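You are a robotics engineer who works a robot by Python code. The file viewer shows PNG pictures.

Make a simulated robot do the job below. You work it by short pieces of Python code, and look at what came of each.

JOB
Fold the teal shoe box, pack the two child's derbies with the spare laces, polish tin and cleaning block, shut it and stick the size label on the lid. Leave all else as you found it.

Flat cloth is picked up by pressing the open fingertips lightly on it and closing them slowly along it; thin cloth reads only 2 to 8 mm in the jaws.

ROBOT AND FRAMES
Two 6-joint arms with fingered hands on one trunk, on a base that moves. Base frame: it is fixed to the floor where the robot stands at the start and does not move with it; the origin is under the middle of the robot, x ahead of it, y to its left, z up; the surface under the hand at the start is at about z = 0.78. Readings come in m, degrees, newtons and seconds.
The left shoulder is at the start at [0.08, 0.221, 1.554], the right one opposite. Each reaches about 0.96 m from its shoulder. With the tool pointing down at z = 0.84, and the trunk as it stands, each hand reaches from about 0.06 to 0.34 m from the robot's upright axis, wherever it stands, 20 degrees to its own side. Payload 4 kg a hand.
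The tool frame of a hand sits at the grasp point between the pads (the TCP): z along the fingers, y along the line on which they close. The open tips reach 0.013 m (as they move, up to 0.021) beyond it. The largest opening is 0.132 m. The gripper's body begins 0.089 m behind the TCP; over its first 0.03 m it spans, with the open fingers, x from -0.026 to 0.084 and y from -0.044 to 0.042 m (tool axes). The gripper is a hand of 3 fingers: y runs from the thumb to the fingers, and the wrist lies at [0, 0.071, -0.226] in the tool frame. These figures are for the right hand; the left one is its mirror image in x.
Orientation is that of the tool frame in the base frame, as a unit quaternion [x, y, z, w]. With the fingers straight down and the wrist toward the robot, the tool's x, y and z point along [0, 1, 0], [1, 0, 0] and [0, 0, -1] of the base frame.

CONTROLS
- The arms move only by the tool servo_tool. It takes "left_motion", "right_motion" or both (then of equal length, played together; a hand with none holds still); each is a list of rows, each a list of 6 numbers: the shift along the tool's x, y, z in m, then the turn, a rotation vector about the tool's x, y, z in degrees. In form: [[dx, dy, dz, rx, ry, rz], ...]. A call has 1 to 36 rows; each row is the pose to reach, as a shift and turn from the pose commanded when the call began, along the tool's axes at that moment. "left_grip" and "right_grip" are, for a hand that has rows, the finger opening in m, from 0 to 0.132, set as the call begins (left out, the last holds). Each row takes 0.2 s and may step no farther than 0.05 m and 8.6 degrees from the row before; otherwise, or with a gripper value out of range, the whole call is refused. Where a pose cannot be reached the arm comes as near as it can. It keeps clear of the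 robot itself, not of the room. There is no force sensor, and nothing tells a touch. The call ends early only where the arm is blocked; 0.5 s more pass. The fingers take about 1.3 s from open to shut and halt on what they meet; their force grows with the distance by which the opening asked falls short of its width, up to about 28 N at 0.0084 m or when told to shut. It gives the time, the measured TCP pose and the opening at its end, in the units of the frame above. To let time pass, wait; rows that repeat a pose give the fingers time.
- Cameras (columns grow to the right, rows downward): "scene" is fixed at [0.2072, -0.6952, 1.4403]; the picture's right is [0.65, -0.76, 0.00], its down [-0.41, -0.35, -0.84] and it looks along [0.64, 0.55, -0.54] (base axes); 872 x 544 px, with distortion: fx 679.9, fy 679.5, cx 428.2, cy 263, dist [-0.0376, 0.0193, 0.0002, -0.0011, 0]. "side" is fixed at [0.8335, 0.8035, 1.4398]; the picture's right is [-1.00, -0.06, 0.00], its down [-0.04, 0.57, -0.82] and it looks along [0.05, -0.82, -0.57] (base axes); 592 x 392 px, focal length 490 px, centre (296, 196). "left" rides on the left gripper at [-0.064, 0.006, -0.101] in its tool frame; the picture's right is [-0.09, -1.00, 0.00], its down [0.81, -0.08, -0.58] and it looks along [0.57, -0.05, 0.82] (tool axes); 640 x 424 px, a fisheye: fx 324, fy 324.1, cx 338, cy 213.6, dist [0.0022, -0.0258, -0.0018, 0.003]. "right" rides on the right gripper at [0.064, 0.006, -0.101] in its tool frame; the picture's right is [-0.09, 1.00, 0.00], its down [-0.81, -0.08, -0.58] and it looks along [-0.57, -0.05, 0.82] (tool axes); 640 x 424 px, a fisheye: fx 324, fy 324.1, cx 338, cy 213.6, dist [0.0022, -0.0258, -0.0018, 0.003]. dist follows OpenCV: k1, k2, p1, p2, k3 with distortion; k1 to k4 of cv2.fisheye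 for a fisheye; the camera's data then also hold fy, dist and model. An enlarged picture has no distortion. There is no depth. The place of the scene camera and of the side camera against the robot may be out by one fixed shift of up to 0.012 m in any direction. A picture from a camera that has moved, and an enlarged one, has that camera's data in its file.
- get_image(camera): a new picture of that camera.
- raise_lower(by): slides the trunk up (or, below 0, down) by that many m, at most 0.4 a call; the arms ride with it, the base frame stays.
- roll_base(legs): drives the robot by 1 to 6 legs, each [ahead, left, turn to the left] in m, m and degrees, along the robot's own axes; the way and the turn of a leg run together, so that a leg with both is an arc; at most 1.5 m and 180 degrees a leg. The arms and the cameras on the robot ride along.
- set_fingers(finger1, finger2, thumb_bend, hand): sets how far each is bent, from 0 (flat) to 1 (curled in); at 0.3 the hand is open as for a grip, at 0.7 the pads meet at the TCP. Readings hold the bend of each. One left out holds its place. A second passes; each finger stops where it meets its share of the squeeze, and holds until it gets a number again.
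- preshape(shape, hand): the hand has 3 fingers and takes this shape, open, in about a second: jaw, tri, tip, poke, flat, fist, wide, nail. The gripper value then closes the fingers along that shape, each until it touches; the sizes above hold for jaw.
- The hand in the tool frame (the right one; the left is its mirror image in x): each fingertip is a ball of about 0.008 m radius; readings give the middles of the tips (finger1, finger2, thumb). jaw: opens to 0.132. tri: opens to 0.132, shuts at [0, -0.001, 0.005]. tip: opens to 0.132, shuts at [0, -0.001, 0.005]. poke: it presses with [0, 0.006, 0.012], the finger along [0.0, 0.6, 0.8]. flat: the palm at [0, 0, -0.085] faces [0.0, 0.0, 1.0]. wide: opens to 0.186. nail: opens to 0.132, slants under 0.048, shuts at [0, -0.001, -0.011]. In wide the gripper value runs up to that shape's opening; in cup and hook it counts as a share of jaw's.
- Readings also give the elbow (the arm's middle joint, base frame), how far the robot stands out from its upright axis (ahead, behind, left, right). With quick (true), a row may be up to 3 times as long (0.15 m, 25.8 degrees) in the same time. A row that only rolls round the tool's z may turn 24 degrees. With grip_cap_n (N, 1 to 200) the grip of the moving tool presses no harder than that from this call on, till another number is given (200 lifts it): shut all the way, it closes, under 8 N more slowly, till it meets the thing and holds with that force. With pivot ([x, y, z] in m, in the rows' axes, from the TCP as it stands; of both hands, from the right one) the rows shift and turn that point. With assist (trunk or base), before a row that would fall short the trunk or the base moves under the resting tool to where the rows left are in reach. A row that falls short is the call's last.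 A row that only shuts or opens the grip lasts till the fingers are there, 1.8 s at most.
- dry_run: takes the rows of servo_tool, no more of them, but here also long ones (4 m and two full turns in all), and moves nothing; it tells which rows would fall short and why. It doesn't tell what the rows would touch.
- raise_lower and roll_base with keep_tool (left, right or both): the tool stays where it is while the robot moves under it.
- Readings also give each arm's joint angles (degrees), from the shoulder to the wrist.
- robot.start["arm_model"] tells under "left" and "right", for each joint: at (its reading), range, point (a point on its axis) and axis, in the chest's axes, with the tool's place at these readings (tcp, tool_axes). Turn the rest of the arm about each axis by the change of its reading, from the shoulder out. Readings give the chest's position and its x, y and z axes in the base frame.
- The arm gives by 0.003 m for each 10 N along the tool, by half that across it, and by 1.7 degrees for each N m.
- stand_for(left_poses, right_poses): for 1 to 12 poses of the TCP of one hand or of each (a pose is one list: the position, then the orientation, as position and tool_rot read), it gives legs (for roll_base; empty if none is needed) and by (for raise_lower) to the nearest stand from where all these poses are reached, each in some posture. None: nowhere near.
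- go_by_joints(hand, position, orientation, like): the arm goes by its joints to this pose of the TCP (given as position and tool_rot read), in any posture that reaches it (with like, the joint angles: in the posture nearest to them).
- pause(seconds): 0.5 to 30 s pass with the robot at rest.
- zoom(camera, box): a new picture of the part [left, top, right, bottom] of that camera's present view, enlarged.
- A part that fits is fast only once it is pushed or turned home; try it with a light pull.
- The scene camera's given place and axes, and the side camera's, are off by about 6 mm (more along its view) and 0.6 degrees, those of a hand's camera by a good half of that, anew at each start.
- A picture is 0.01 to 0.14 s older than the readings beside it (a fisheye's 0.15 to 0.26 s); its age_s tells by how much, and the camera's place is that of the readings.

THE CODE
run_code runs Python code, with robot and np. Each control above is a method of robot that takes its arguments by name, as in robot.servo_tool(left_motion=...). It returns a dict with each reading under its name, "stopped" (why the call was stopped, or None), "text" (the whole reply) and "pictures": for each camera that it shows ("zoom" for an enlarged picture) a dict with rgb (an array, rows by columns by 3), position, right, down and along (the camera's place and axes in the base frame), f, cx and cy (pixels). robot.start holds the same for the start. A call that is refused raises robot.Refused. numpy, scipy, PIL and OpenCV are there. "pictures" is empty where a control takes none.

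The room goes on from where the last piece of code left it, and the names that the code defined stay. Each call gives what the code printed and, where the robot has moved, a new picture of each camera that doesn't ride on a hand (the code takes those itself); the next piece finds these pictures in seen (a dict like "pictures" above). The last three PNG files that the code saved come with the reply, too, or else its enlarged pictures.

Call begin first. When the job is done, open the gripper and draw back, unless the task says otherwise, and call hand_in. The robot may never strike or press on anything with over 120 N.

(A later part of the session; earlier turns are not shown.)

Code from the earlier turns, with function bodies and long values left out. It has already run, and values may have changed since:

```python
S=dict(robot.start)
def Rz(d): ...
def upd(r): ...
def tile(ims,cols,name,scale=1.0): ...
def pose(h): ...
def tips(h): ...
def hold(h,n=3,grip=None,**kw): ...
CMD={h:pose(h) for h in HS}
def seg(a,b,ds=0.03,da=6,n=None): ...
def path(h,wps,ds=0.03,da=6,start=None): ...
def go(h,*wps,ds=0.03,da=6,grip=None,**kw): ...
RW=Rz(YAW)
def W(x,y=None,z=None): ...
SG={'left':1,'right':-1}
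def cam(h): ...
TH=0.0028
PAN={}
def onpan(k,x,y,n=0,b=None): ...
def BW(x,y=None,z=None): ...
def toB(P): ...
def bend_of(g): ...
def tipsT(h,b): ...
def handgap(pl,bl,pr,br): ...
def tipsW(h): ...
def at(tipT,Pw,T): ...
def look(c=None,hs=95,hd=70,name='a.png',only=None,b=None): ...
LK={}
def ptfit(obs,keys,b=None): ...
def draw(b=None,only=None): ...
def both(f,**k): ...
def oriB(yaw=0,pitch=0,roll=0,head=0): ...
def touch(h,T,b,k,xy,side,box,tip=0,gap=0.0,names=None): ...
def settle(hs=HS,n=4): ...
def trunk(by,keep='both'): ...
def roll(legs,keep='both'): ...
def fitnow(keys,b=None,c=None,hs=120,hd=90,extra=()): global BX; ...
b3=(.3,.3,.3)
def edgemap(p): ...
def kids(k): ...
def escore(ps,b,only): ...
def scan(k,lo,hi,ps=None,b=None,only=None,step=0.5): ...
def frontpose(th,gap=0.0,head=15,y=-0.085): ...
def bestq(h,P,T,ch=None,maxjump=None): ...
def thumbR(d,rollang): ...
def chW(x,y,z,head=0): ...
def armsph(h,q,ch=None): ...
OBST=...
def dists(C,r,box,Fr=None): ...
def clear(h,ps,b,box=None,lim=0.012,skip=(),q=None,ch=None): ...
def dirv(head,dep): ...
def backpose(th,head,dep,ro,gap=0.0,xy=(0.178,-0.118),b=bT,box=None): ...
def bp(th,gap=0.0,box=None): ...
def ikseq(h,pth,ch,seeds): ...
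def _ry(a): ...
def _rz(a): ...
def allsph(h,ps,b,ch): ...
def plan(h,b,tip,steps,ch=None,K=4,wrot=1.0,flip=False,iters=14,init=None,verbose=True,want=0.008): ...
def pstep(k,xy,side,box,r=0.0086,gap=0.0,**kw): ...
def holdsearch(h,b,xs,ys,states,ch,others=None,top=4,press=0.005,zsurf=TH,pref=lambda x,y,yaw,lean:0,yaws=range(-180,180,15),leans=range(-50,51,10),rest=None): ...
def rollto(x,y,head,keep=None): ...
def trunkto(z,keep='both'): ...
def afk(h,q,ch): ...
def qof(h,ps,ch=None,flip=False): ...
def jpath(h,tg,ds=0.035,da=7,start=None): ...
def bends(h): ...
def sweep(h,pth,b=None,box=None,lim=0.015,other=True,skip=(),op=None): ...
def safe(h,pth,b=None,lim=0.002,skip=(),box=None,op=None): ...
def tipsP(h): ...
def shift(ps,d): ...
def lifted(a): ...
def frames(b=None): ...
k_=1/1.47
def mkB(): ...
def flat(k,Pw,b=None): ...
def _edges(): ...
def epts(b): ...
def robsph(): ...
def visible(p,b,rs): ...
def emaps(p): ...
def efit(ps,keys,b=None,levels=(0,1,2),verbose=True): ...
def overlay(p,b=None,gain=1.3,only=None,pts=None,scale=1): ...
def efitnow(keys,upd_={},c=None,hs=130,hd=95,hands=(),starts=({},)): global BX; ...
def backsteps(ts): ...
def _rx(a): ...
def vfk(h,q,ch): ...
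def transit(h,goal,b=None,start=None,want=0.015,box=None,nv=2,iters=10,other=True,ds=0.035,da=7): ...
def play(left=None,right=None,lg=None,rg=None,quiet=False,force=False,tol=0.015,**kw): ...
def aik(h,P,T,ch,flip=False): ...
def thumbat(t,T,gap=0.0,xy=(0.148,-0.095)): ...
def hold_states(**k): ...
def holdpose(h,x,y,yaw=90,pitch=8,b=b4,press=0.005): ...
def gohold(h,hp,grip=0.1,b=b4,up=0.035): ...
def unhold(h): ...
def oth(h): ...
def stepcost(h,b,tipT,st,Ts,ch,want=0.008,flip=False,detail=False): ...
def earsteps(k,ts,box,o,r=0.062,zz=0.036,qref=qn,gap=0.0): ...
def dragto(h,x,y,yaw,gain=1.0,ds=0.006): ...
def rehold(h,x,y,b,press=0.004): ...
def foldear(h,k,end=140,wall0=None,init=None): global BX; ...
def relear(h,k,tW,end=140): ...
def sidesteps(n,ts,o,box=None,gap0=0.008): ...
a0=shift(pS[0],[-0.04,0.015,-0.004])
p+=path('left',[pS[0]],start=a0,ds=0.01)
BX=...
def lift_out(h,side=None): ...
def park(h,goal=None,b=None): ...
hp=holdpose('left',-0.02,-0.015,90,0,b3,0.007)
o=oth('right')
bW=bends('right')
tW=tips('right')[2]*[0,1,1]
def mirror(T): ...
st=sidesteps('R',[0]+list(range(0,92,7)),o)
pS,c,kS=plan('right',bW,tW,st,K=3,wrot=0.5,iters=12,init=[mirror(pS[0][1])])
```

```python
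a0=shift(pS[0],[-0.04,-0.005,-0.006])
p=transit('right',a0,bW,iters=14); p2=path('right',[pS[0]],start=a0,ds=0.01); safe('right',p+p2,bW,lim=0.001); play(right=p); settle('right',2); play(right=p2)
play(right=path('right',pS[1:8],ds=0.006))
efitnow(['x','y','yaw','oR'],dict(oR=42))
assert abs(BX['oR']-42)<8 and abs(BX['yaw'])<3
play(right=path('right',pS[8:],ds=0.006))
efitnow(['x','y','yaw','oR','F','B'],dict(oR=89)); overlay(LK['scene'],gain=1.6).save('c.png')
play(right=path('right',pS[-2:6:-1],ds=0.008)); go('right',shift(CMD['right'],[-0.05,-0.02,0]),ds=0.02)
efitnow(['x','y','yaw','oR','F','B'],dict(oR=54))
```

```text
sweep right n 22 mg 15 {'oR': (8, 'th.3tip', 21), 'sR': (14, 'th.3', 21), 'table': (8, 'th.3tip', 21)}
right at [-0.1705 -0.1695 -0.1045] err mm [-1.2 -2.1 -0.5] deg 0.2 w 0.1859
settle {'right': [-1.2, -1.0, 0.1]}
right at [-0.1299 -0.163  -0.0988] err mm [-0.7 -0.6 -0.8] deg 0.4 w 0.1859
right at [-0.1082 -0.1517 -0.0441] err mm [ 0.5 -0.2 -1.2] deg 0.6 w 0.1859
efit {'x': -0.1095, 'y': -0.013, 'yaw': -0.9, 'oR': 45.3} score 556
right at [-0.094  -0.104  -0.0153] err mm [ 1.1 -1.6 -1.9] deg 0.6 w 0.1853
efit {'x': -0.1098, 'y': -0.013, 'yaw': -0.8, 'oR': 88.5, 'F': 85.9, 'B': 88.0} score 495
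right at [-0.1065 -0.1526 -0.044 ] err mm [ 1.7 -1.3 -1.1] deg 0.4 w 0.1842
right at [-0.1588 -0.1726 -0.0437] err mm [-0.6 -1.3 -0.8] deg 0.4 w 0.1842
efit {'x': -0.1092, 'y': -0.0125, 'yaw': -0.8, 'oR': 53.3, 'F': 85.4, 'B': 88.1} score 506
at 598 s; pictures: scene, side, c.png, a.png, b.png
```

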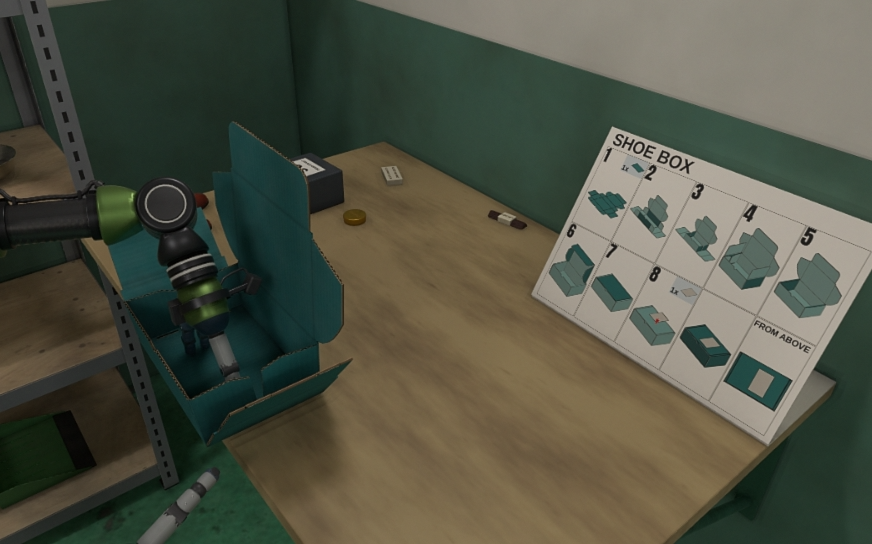

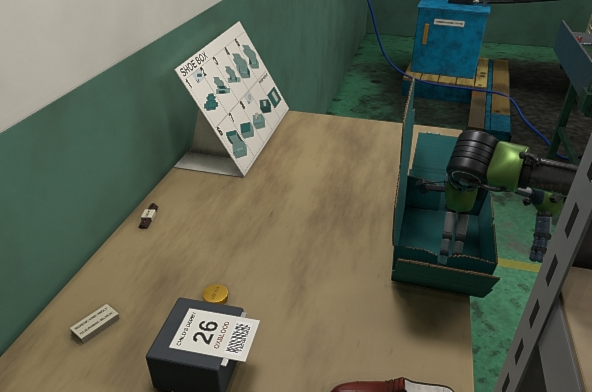

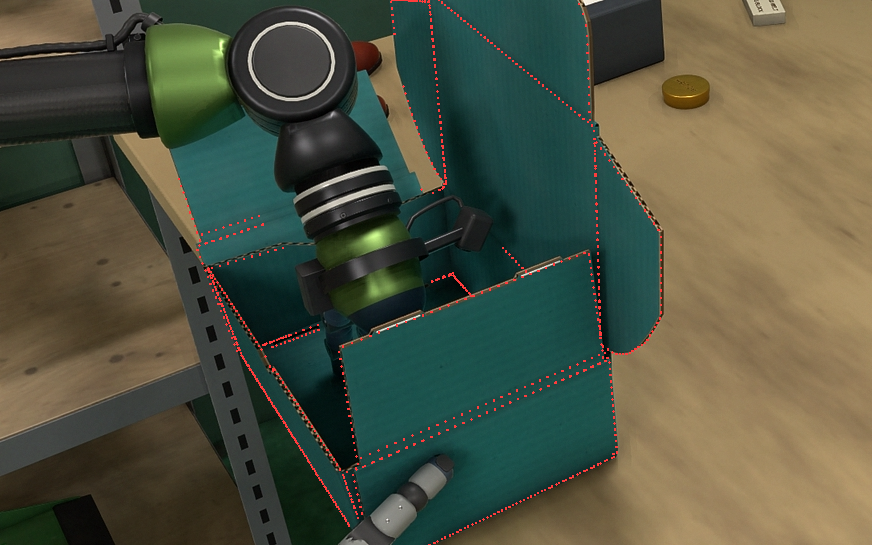

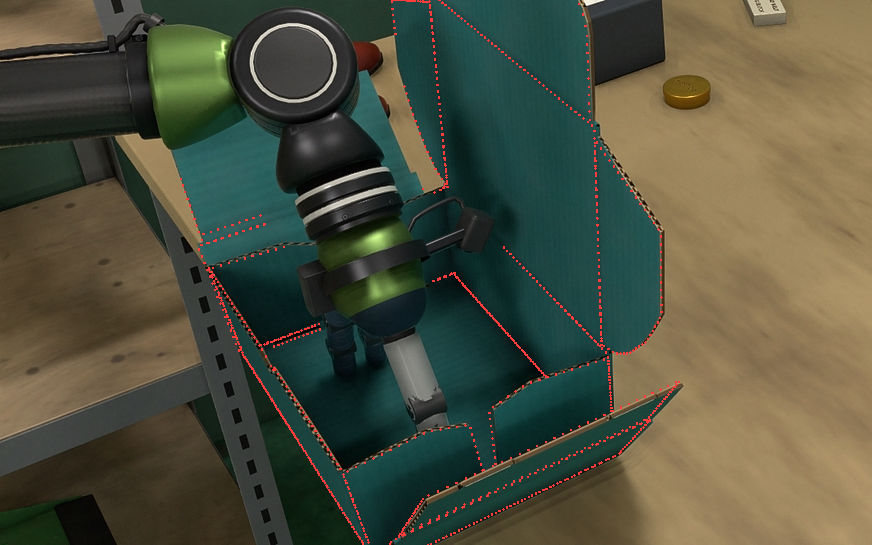

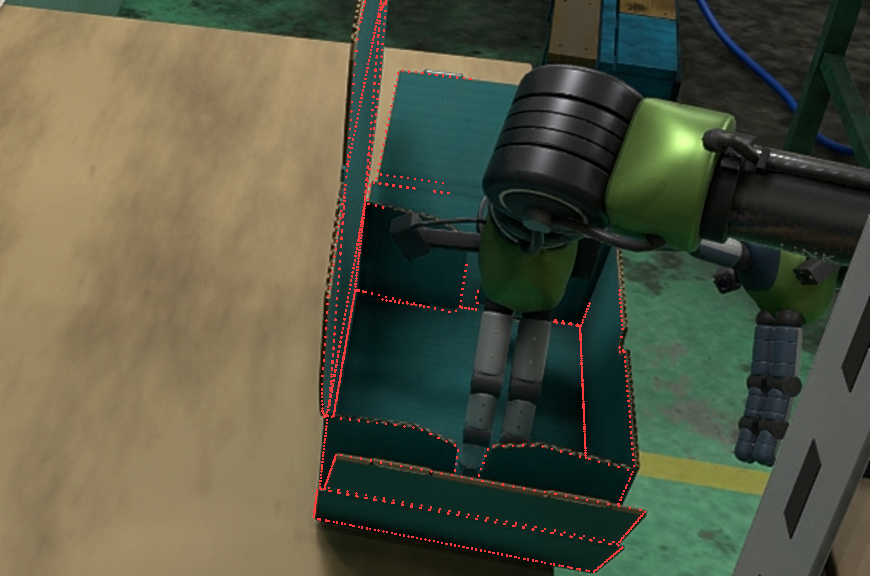

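```python
import inspect
names='W toW BW toB RW ori oriB mirror upd pose tips tipsW tipsP tipsT bends bend_of at shift path seg jpath transit play go hold setf settle refine sync roll rollto trunk trunkto holdpose gohold rehold dragto lift_out park check sweep safe clear handgap qof aik chW oth pstep plan touch holdsearch sidesteps earsteps foldear relear frames onpan flat cam zoomat corr proj ray onz tri orthoW planeview overlay tile save look draw efitnow silfit ptfit scan'.split()
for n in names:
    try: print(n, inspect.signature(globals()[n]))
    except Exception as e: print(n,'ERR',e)
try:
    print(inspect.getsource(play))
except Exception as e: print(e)
print(BX)
print(PAN)
print(OBST)
look()
```

```text
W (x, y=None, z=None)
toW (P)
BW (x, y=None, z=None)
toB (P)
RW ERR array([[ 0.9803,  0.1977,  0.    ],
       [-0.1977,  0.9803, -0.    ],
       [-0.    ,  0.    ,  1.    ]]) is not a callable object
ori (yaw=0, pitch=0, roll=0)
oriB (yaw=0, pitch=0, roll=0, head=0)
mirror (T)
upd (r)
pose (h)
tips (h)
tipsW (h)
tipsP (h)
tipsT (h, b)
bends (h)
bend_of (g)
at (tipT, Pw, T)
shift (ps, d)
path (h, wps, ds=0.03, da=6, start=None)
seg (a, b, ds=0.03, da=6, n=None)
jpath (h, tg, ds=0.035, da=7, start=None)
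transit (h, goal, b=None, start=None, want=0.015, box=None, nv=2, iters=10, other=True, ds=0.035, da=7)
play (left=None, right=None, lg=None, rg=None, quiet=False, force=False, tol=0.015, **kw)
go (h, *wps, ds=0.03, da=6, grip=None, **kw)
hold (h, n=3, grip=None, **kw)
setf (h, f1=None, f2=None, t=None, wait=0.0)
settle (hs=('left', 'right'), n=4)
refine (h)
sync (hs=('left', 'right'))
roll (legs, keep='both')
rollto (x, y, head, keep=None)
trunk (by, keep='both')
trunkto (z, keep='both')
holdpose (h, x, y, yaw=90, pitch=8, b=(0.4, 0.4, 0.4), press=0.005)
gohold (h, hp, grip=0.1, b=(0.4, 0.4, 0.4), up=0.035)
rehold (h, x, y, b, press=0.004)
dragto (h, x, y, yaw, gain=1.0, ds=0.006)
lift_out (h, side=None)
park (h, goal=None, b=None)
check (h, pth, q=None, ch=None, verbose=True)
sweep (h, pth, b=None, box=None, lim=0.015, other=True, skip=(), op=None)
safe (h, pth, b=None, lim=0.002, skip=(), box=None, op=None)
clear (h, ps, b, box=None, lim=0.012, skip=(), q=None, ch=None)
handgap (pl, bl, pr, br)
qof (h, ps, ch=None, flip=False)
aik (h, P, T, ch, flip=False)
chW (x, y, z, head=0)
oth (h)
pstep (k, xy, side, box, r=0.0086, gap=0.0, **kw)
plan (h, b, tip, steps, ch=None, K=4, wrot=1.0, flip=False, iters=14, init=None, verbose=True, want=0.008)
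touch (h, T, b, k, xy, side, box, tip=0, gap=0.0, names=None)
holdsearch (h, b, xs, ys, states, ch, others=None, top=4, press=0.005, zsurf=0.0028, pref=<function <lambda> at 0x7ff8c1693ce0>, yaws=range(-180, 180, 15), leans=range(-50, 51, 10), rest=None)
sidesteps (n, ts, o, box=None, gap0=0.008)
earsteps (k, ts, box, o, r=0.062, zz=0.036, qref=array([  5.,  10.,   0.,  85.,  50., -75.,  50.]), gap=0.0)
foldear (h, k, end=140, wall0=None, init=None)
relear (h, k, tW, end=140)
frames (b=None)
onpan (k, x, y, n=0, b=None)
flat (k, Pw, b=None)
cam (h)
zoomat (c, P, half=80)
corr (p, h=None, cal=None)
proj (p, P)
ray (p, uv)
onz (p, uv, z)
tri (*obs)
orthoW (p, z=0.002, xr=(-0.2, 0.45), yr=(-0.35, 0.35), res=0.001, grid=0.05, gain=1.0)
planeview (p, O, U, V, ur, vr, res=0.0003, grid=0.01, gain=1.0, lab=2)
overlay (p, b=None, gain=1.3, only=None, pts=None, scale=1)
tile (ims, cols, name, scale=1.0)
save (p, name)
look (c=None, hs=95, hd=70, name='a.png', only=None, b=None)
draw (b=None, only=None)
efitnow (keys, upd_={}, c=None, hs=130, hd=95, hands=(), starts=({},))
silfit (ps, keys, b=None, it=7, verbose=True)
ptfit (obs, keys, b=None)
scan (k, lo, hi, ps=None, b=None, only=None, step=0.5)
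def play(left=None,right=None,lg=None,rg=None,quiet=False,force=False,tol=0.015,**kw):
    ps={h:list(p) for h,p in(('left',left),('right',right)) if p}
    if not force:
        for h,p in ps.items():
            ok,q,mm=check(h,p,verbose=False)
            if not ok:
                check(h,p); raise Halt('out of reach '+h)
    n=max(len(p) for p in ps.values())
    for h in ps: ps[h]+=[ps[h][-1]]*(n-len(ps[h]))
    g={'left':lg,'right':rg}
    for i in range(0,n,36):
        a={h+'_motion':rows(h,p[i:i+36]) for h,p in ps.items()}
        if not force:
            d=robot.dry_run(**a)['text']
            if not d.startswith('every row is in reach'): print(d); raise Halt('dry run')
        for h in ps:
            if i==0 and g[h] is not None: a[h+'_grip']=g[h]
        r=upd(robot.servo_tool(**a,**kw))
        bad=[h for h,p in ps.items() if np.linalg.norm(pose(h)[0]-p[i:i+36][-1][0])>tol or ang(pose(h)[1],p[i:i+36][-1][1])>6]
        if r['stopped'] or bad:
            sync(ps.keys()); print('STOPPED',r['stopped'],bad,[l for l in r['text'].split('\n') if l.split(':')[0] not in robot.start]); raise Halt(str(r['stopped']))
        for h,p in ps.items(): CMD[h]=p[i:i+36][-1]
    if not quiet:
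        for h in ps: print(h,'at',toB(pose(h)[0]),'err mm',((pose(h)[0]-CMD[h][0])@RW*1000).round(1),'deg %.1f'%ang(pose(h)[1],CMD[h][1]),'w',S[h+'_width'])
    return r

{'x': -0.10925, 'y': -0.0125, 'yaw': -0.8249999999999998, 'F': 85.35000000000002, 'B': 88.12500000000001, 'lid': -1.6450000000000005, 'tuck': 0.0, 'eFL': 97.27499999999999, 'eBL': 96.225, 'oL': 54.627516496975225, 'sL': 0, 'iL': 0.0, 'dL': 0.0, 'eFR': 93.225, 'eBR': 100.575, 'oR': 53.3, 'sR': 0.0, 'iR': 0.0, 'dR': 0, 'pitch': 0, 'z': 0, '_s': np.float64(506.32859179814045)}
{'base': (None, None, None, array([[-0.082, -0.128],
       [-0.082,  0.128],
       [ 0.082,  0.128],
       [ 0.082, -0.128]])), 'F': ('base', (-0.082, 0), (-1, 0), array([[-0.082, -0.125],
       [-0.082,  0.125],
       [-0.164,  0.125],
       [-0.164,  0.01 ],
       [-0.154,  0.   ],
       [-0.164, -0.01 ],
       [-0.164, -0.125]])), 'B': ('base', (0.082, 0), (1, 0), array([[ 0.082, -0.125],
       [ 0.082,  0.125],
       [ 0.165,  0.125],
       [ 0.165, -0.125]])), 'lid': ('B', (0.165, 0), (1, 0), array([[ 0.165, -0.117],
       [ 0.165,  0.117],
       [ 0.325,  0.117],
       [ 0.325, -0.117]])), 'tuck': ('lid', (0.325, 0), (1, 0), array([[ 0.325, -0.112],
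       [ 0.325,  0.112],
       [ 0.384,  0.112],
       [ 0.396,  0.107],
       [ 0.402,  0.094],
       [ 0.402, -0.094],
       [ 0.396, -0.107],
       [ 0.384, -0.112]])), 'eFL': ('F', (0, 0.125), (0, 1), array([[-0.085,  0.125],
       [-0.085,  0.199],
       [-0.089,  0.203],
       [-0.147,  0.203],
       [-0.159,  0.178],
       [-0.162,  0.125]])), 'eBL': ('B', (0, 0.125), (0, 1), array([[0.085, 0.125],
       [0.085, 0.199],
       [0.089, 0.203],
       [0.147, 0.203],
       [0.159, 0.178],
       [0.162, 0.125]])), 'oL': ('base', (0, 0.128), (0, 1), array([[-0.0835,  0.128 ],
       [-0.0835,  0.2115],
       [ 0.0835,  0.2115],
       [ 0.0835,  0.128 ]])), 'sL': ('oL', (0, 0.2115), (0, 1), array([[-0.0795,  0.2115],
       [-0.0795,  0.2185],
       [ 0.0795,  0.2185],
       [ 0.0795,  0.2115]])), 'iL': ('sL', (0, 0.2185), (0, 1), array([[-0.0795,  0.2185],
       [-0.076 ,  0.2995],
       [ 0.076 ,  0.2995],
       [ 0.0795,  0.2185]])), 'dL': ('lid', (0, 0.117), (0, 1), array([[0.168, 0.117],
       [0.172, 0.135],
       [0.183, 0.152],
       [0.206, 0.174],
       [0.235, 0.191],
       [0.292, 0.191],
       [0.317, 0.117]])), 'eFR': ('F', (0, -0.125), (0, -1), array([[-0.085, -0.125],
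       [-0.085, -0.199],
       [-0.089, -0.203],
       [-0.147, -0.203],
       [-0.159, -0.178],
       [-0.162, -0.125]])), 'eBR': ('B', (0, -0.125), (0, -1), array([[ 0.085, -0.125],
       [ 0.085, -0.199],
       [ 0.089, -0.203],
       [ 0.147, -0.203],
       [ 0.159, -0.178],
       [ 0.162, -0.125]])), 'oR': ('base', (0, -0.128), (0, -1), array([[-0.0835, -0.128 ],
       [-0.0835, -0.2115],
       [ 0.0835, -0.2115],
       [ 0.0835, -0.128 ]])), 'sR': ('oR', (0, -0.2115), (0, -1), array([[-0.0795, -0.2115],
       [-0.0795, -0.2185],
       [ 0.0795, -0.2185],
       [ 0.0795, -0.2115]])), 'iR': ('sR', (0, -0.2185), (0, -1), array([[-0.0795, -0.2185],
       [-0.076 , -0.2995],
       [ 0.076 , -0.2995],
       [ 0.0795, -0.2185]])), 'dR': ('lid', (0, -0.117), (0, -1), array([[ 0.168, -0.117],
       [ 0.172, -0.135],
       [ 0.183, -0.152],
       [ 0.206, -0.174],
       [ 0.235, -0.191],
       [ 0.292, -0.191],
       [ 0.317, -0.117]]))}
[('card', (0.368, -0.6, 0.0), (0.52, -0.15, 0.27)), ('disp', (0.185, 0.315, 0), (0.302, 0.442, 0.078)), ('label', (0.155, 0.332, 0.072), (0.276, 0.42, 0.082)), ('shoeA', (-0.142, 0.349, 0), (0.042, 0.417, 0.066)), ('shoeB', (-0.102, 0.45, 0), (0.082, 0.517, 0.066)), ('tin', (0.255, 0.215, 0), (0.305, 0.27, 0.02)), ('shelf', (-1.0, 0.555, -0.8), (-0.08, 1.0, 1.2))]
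at 598 s; pictures: a.png, b.png
```

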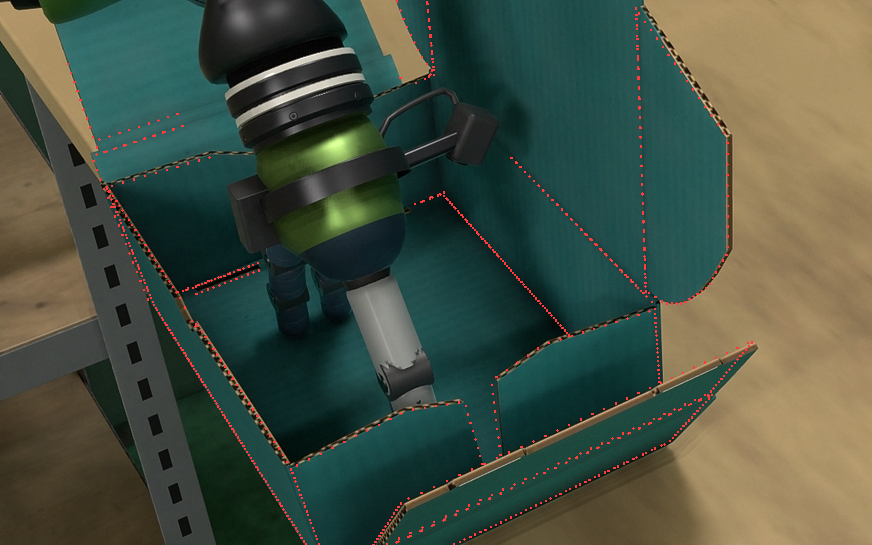

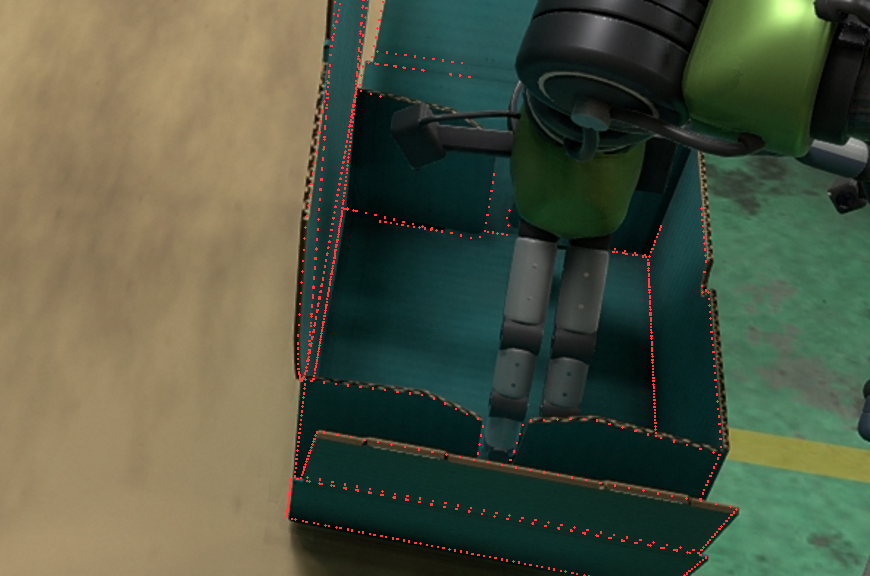

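```python
def thumbpt(n,o,phi,d,x=0.0,gap=0.0,box=None):
    s=1 if n=='L' else -1; b=dict(box or BX,**{'o'+n:o,'s'+n:phi/2,'i'+n:phi/2})
    return W(onpan('i'+n,x,s*(0.2185+d),-(TH/2+0.0086+gap),b)),b
def rollpose(h,n,o,phi,al,g,d=0.056,pit=20,x=0.0,gap=0.0):
    p,b=thumbpt(n,o,phi,d,x,gap); T=oriB(SG[h]*90,pit,-SG[h]*al); bb=(bend_of(g),)*3
    return at(tipsT(h,bb)[2],p,T),bb,b
def gfor(h,n,phi,al,d=0.056,pit=20):
    "opening at which the fingertips just touch the upright outer wall"
    gs=np.linspace(0,0.132,133); e=[]
    for g in gs:
        ps,bb,b=rollpose(h,n,90,phi,al,g,d,pit); t=toB(ps[0]+tipsT(h,bb)[:2]@ps[1].T); e.append(np.abs(t[:,1]).min()-(0.128+TH/2+0.008))
    return float(np.interp(0,e,gs))
h='right';n='R'
b43=(bend_of(0.09),)*3
hpL=holdpose('left',-0.02,0.04,90,0,b43,0.007)
print('holder',qof('left',hpL),clear('left',hpL,b43,None,0.02,('base','table')))
for o,phi,al,g in [(54,0,50,.07),(70,0,45,.07),(90,0,38,.07),(90,30,34,.07),(90,60,30,.07),(90,90,25,None),(90,105,20,None),(90,120,15,None),(90,135,10,None),(90,150,5,None),(90,165,2,None),(90,180,0,None)]:
    g=g or gfor(h,n,phi,al)
    ps,bb,b=rollpose(h,n,o,phi,al,g); q,m=qof(h,ps)
    print(o,phi,al,'g %.3f'%g,toB(ps[0]).round(3),'zf',toB(ps[0]+tipsT(h,bb)[:2]@ps[1].T)[:,2].round(3),q.round().astype(int),'mg %.0f'%m,clear(h,ps,bb,b,0.008,q=q),handgap(hpL,b43,ps,bb))
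print(S['right_joint angles'],S['left_joint angles'])
```

```text
holder (array([-13.8102,  29.2377,  -0.    ,  57.4443,  39.6914, -79.7641,  97.3427]), np.float64(35.235945279488604)) {'lid': (17, 'cam'), 'eFL': (6, 'f1.2'), 'eBL': (12, 'f1.2')}
54 0 50 g 0.070 [-0.001 -0.253  0.083] zf [0.049 0.044] [  29   28    0   47   89 -102   63] mg 13 {'iR': (-2, 'th.2')} (191, 'th.1', 'th.3tip')
70 0 45 g 0.070 [-0.001 -0.221  0.107] zf [0.076 0.071] [ 25  22   0  64  86 -98  72] mg 17 {'iR': (0, 'th.3tip')} (166, 'th.1', 'th.3tip')
90 0 38 g 0.070 [-0.001 -0.175  0.124] zf [0.097 0.09 ] [ 19  18   0  77  80 -93  79] mg 22 {'iR': (0, 'th.3tip')} (128, 'body', 'th.3tip')
90 30 34 g 0.070 [-0.001 -0.145  0.124] zf [0.099 0.092] [ 15  16   0  82  76 -89  81] mg 26 {'iR': (0, 'th.3tip')} (97, 'body', 'th.3tip')
90 60 30 g 0.070 [-0.001 -0.121  0.109] zf [0.087 0.08 ] [ 11  15   0  83  72 -86  82] mg 29 {'iR': (0, 'th.3tip')} (70, 'body', 'th.3tip')
90 90 25 g 0.063 [-0.001 -0.105  0.086] zf [0.069 0.061] [  7  14   0  82  66 -83  81] mg 32 {'eFR': (7, 'f2.3tip'), 'oR': (0, 'f2.3tip'), 'iR': (0, 'th.3tip')} (46, 'th.1', 'th.3tip')
90 105 20 g 0.061 [-0.001 -0.104  0.074] zf [0.061 0.053] [  5  14   0  83  61 -81  81] mg 34 {'eFR': (7, 'f2.3tip'), 'oR': (0, 'f2.3tip'), 'iR': (0, 'th.3tip')} (37, 'th.1', 'th.3tip')
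90 120 15 g 0.056 [-0.001 -0.105  0.063] zf [0.053 0.045] [  3  14   0  83  56 -80  82] mg 35 {'eFR': (7, 'f2.3tip'), 'oR': (0, 'f2.3tip'), 'iR': (0, 'th.3tip')} (34, 'th.1', 'th.3')
90 135 10 g 0.047 [-0.001 -0.108  0.053] zf [0.047 0.039] [  2  14   0  83  50 -79  82] mg 36 {'eFR': (7, 'f2.3tip'), 'oR': (0, 'f2.3tip'), 'iR': (0, 'th.3tip')} (33, 'th.1', 'th.2')
90 150 5 g 0.036 [-0.001 -0.112  0.045] zf [0.042 0.034] [  0  14   0  83  45 -79  83] mg 36 {'eFR': (7, 'f2.3tip'), 'oR': (0, 'f2.3tip'), 'iR': (0, 'th.3tip')} (33, 'th.1', 'th.2')
90 165 2 g 0.023 [-0.001 -0.118  0.037] zf [0.036 0.028] [  0  14   0  82  42 -78  83] mg 37 {'eFR': (7, 'f2.3tip'), 'eBR': (5, 'th.3tip'), 'oR': (0, 'f2.3tip'), 'iR': (0, 'th.3tip')} (34, 'th.1', 'th.1')
90 180 0 g 0.009 [-0.001 -0.125  0.033] zf [0.032 0.024] [  0  14   0  82  40 -78  83] mg 37 {'eFR': (2, 'th.3tip'), 'eBR': (-3, 'th.3tip'), 'oR': (0, 'f1.3tip'), 'iR': (0, 'th.3tip')} (42, 'th.1', 'th.1')
[26.5, -12.5, 0.0, 66.6, 127.8, -62.7, 75.7] [-19.4, 30.9, 0.0, 56.0, 38.9, -76.3, 101.5]
at 598 s; pictures: none, as the robot has not moved
```

```python
hpL=holdpose('left',-0.018,0.036,90,0,b43,0.007)
go('left',shift(CMD['left'],[0,0,0.024]),ds=0.012,quiet=True)
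go('left',shift(hpL,[0,0,0.022]),grip=0.09,ds=0.012,quiet=True); settle('left',2)
go('left',hpL,ds=0.008)
print(tipsW('left'),tips('left'))
upd(robot.preshape(shape='jaw',hand='right')); hold('right',4,0.07); print(tips('right'),bends('right'))
ps0,bb0,_=rollpose('right','R',54,0,48,0.07,gap=0.025)
p=transit('right',ps0,bb0,iters=14); safe('right',p,bb0); play(right=p); settle('right',2)
efitnow(['x','y','yaw','oR','oL'])
```

```text
settle {'left': [0.4, 0.6, -0.2]}
left at [-0.0177  0.0365  0.0169] err mm [0.3 0.5 8.1] deg 0.6 w 0.091
[[-0.1145  0.0774  0.0127]
 [-0.1384  0.0791  0.0124]
 [-0.1274 -0.0288  0.0126]] [[-0.0116  0.0531  0.0045]
 [ 0.0123  0.0547  0.0048]
 [ 0.0007 -0.0531  0.004 ]]
[[ 0.0115  0.0432  0.0043]
 [-0.0131  0.0422  0.0054]
 [ 0.0002 -0.0431  0.0035]] (0.49, 0.49, 0.49)
sweep right n 15 mg 12 {}
right at [-0.0012 -0.2759  0.0657] err mm [ 0.1 -1.2 -3.5] deg 0.4 w 0.0698
settle {'right': [0.8, -1.0, -2.9]}
efit {'x': -0.1095, 'y': -0.0123, 'yaw': -0.7, 'oR': 53.3, 'oL': 62.0} score 450
at 614 s; pictures: scene, side, a.png, b.png
```

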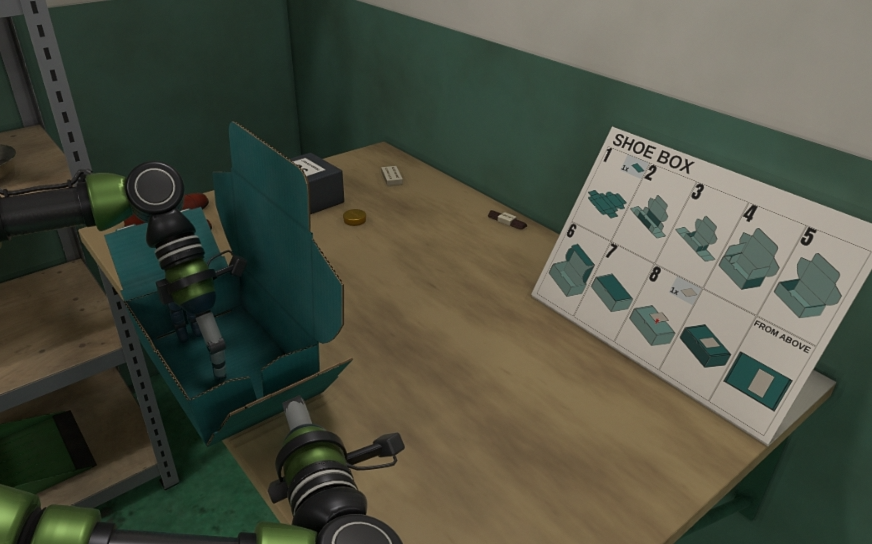

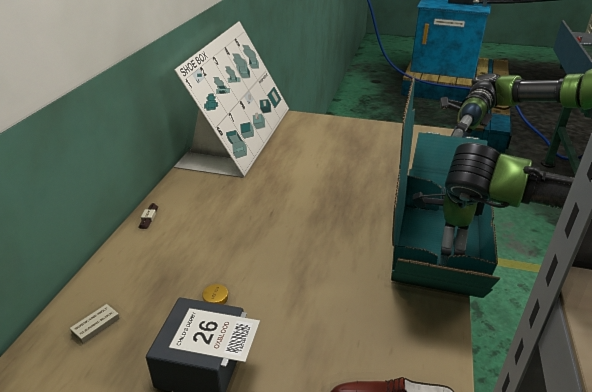

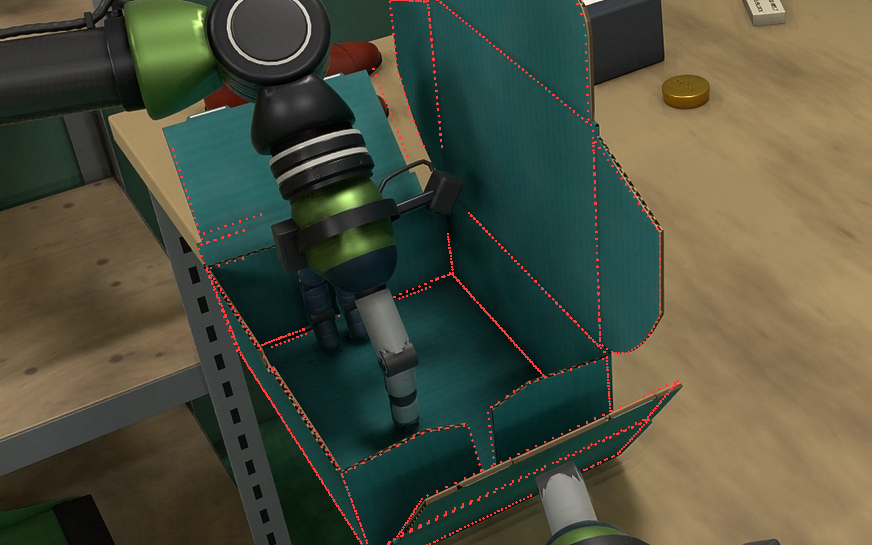

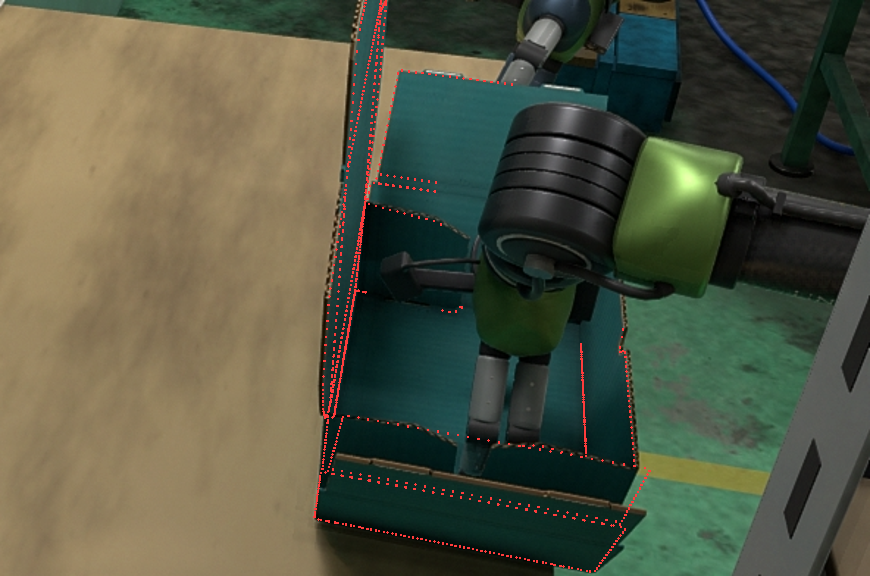

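```python
BX['oL']=54.6
h='right';n='R'
st=[(54,0,48,0.012),(54,0,48,0),(58,0,47,0),(63,0,46,0),(68,0,45,0),(73,0,44,0),(78,0,42,0),(82,0,41,0),(86,0,40,0),(90,0,38,0),(90,8,37,0),(90,16,36,0),(90,24,35,0),(90,32,34,0),(90,40,33,0),(90,48,32,0)]
p=[rollpose(h,n,o,phi,al,0.07,gap=gp)[0] for o,phi,al,gp in st]
play(right=p); print(tips(h),tipsW('left'))
BX.update(oR=90,sR=24,iR=24)
efitnow(['x','y','yaw','oR','sR','iR'])
```

```text
right at [-0.0014 -0.13    0.1163] err mm [-0.  -0.6  0.2] deg 0.3 w 0.0696
[[ 0.0115  0.0432  0.0043]
 [-0.0119  0.0427  0.0047]
 [ 0.0002 -0.0431  0.0035]] [[-0.1144  0.0772  0.0125]
 [-0.1375  0.0769  0.0125]
 [-0.1273 -0.03    0.013 ]]
efit {'x': -0.109, 'y': -0.0135, 'yaw': -0.7, 'oR': 90.9, 'sR': 24.1, 'iR': 35.0} score 366
at 618 s; pictures: scene, side, a.png, b.png
```

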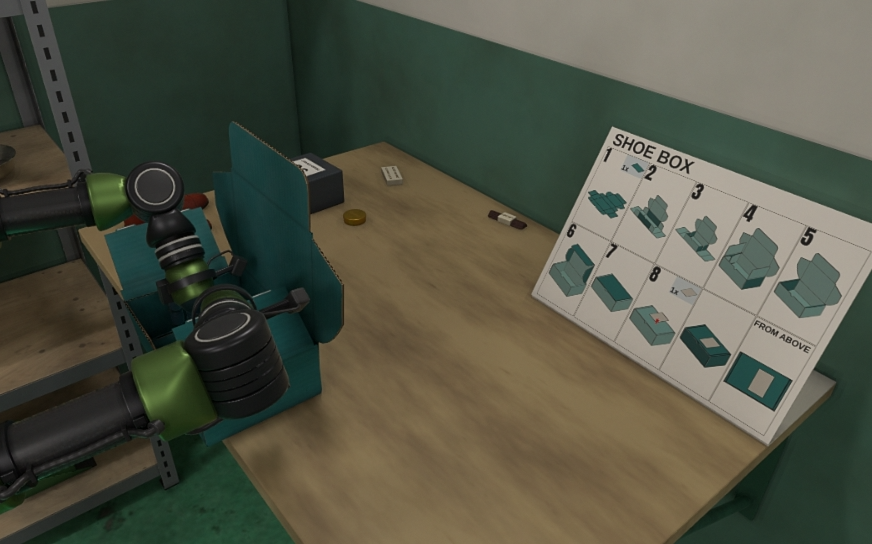

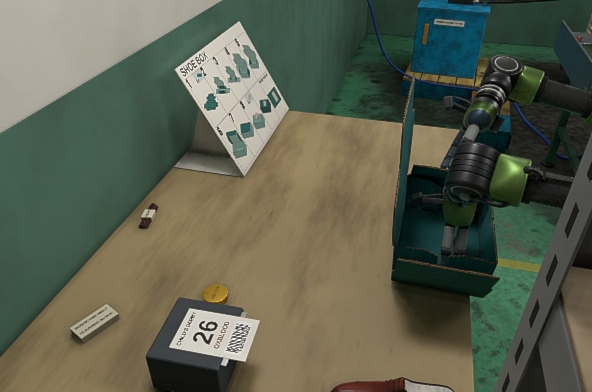

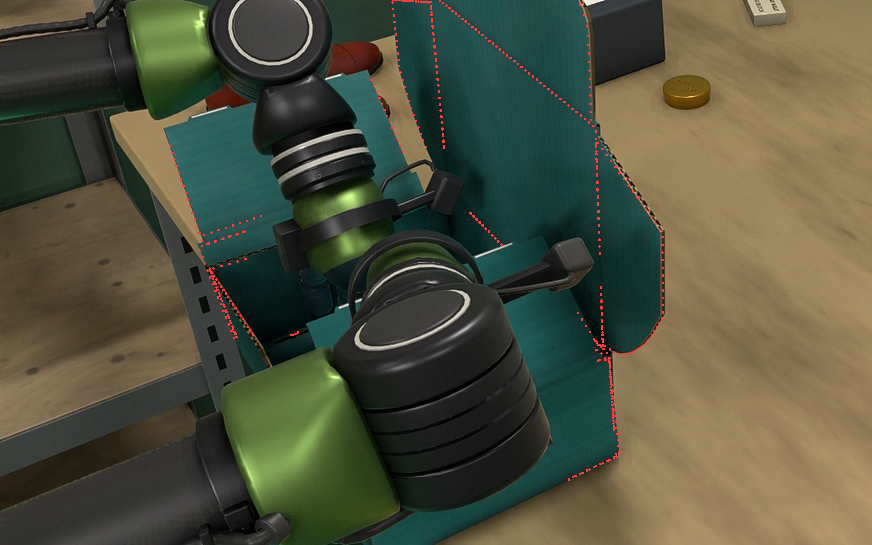

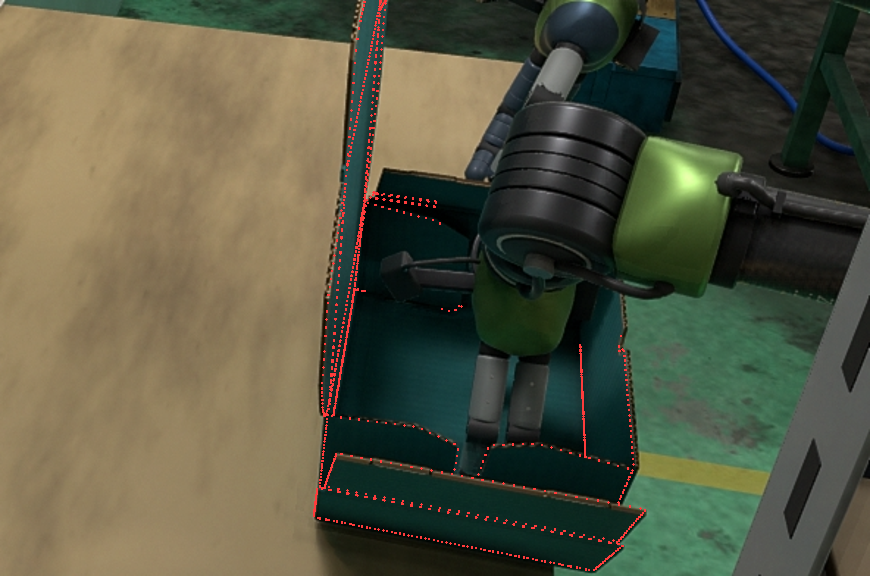

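```python
BX.update(x=-0.1093,y=-0.0125,yaw=-0.7)
p=[rollpose(h,n,90,phi,al,0.07)[0] for phi,al in[(56,31),(64,30),(72,28),(80,27),(88,25)]]
play(right=p,quiet=True)
def rollstep(h,n,phi,al,extra=0.0):
    g=gfor(h,n,phi,al)+extra; ps,bb,b=rollpose(h,n,90,phi,al,g)
    g0=S[h+'_width']; gm=GC[h]
    # arm first (with the old opening), then the jaws
    play(**{h:seg(CMD[h],ps,0.006,4)},quiet=True); hold(h,2,g); GC[h]=g
    print(phi,'g %.4f w %.4f'%(g,S[h+'_width']),'tipsB',toB(tipsP(h)).round(4).tolist(),'err',((pose(h)[0]-CMD[h][0])@RW*1000).round(1))
GC={'left':0.09,'right':0.07}
for phi,al in[(96,23),(108,19),(120,15)]: rollstep(h,n,phi,al)
BX.update(oR=90,sR=60,iR=60)
look(); LK[h]=cam(h); LK['left']=cam('left'); tile([overlay(LK['left']),overlay(LK[h])],2,'c.png')
```

```text
96 g 0.0626 w 0.0685 tipsB [[0.0122, -0.1409, 0.0651], [-0.0104, -0.1383, 0.0575], [-0.0001, -0.0625, 0.0964]] err [-0.  -0.4  0.3]
108 g 0.0602 w 0.0614 tipsB [[0.0111, -0.1398, 0.061], [-0.0122, -0.1369, 0.0529], [-0.0005, -0.0649, 0.083]] err [-0.9  0.1  1.7]
120 g 0.0556 w 0.0565 tipsB [[0.0105, -0.1404, 0.0549], [-0.0129, -0.1376, 0.0481], [-0.0013, -0.0677, 0.0714]] err [-1.7 -0.4  2. ]
at 626 s; pictures: scene, side, a.png, b.png, c.png
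```

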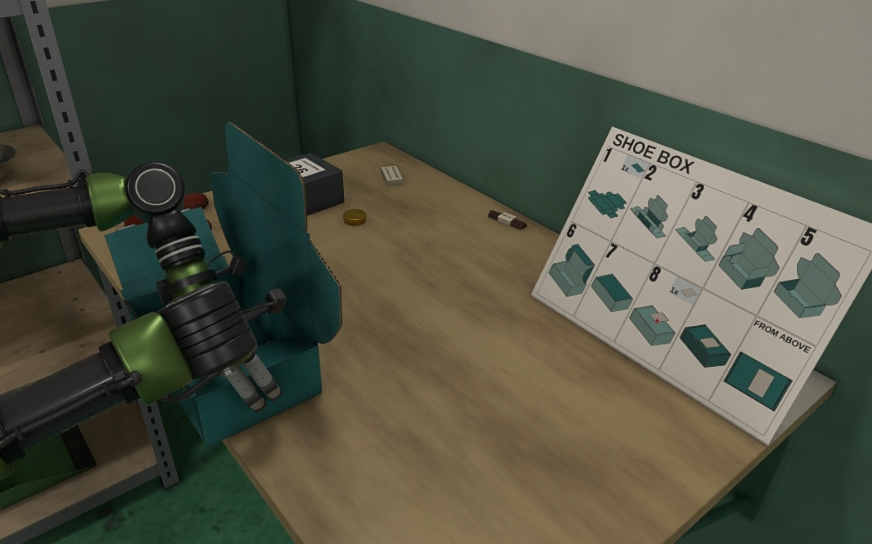

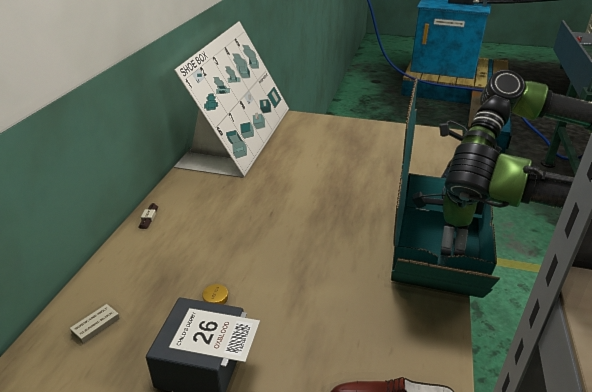

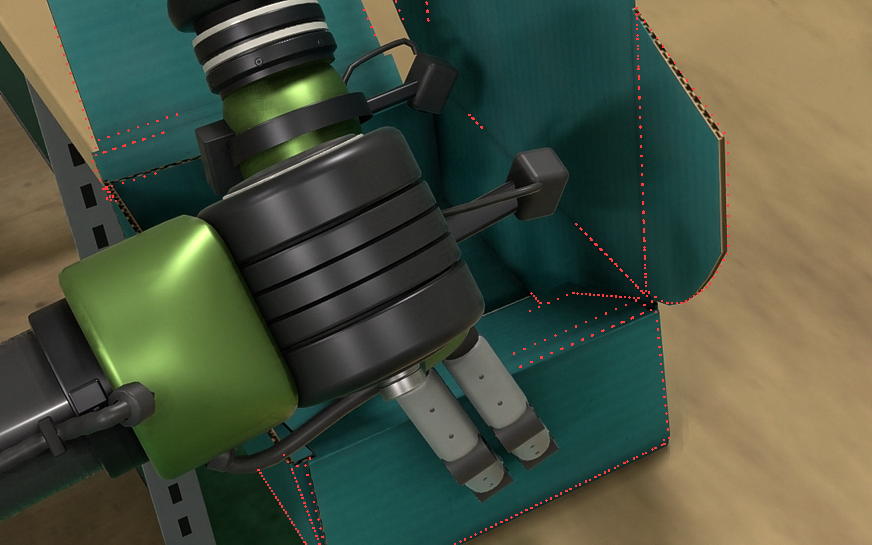

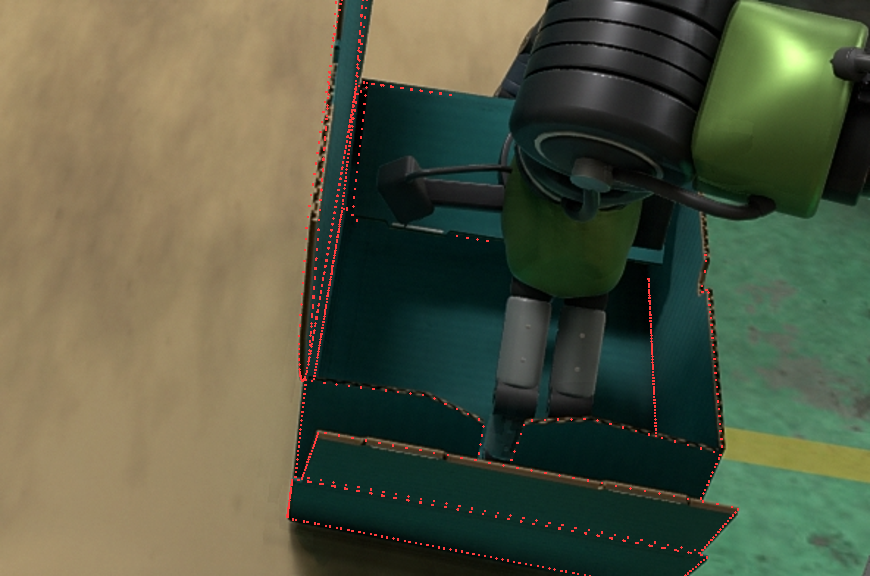

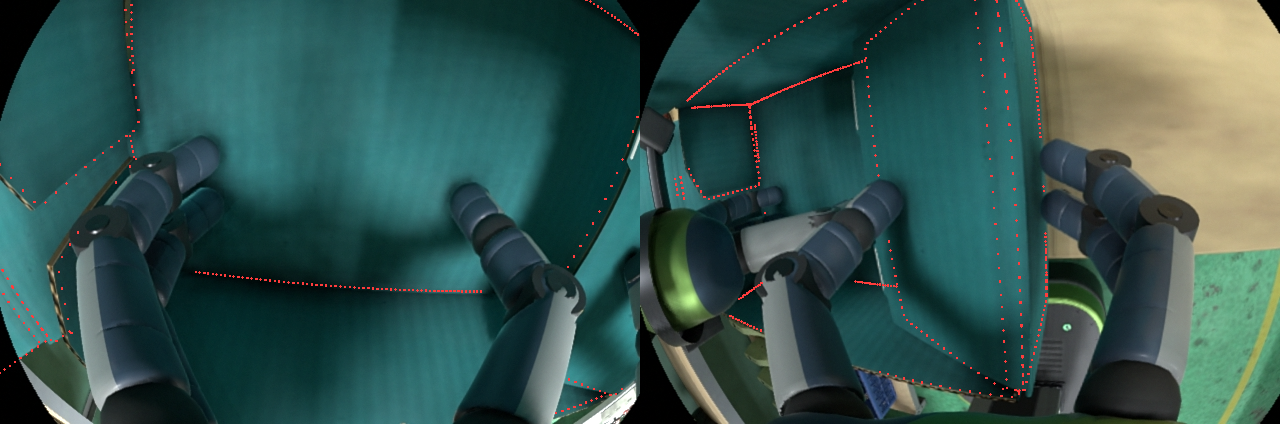

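```python
for phi,al in[(130,12),(140,8),(150,5),(160,3)]: rollstep(h,n,phi,al)
BX.update(oR=90,sR=80,iR=80)
look(); LK[h]=cam(h); LK['left']=cam('left'); tile([overlay(LK['left']),overlay(LK[h])],2,'c.png')
```

```text
130 g 0.0504 w 0.0506 tipsB [[0.0116, -0.1388, 0.0503], [-0.0121, -0.1366, 0.0424], [-0.0011, -0.0707, 0.0615]] err [-0.7  0.7  2.2]
140 g 0.0436 w 0.0407 tipsB [[0.0123, -0.1361, 0.0455], [-0.0096, -0.135, 0.0374], [0.0012, -0.0804, 0.0505]] err [ 0.4 -0.4 -0. ]
150 g 0.0361 w 0.0344 tipsB [[0.012, -0.1366, 0.0415], [-0.0111, -0.1358, 0.0335], [-0.0002, -0.0878, 0.0439]] err [-0.  -0.8 -0.3]
160 g 0.0279 w 0.0266 tipsB [[0.0124, -0.1357, 0.0395], [-0.0106, -0.1353, 0.0303], [0.0005, -0.095, 0.0386]] err [0.8 0.7 1.4]
at 637 s; pictures: scene, side, a.png, b.png, c.png
```

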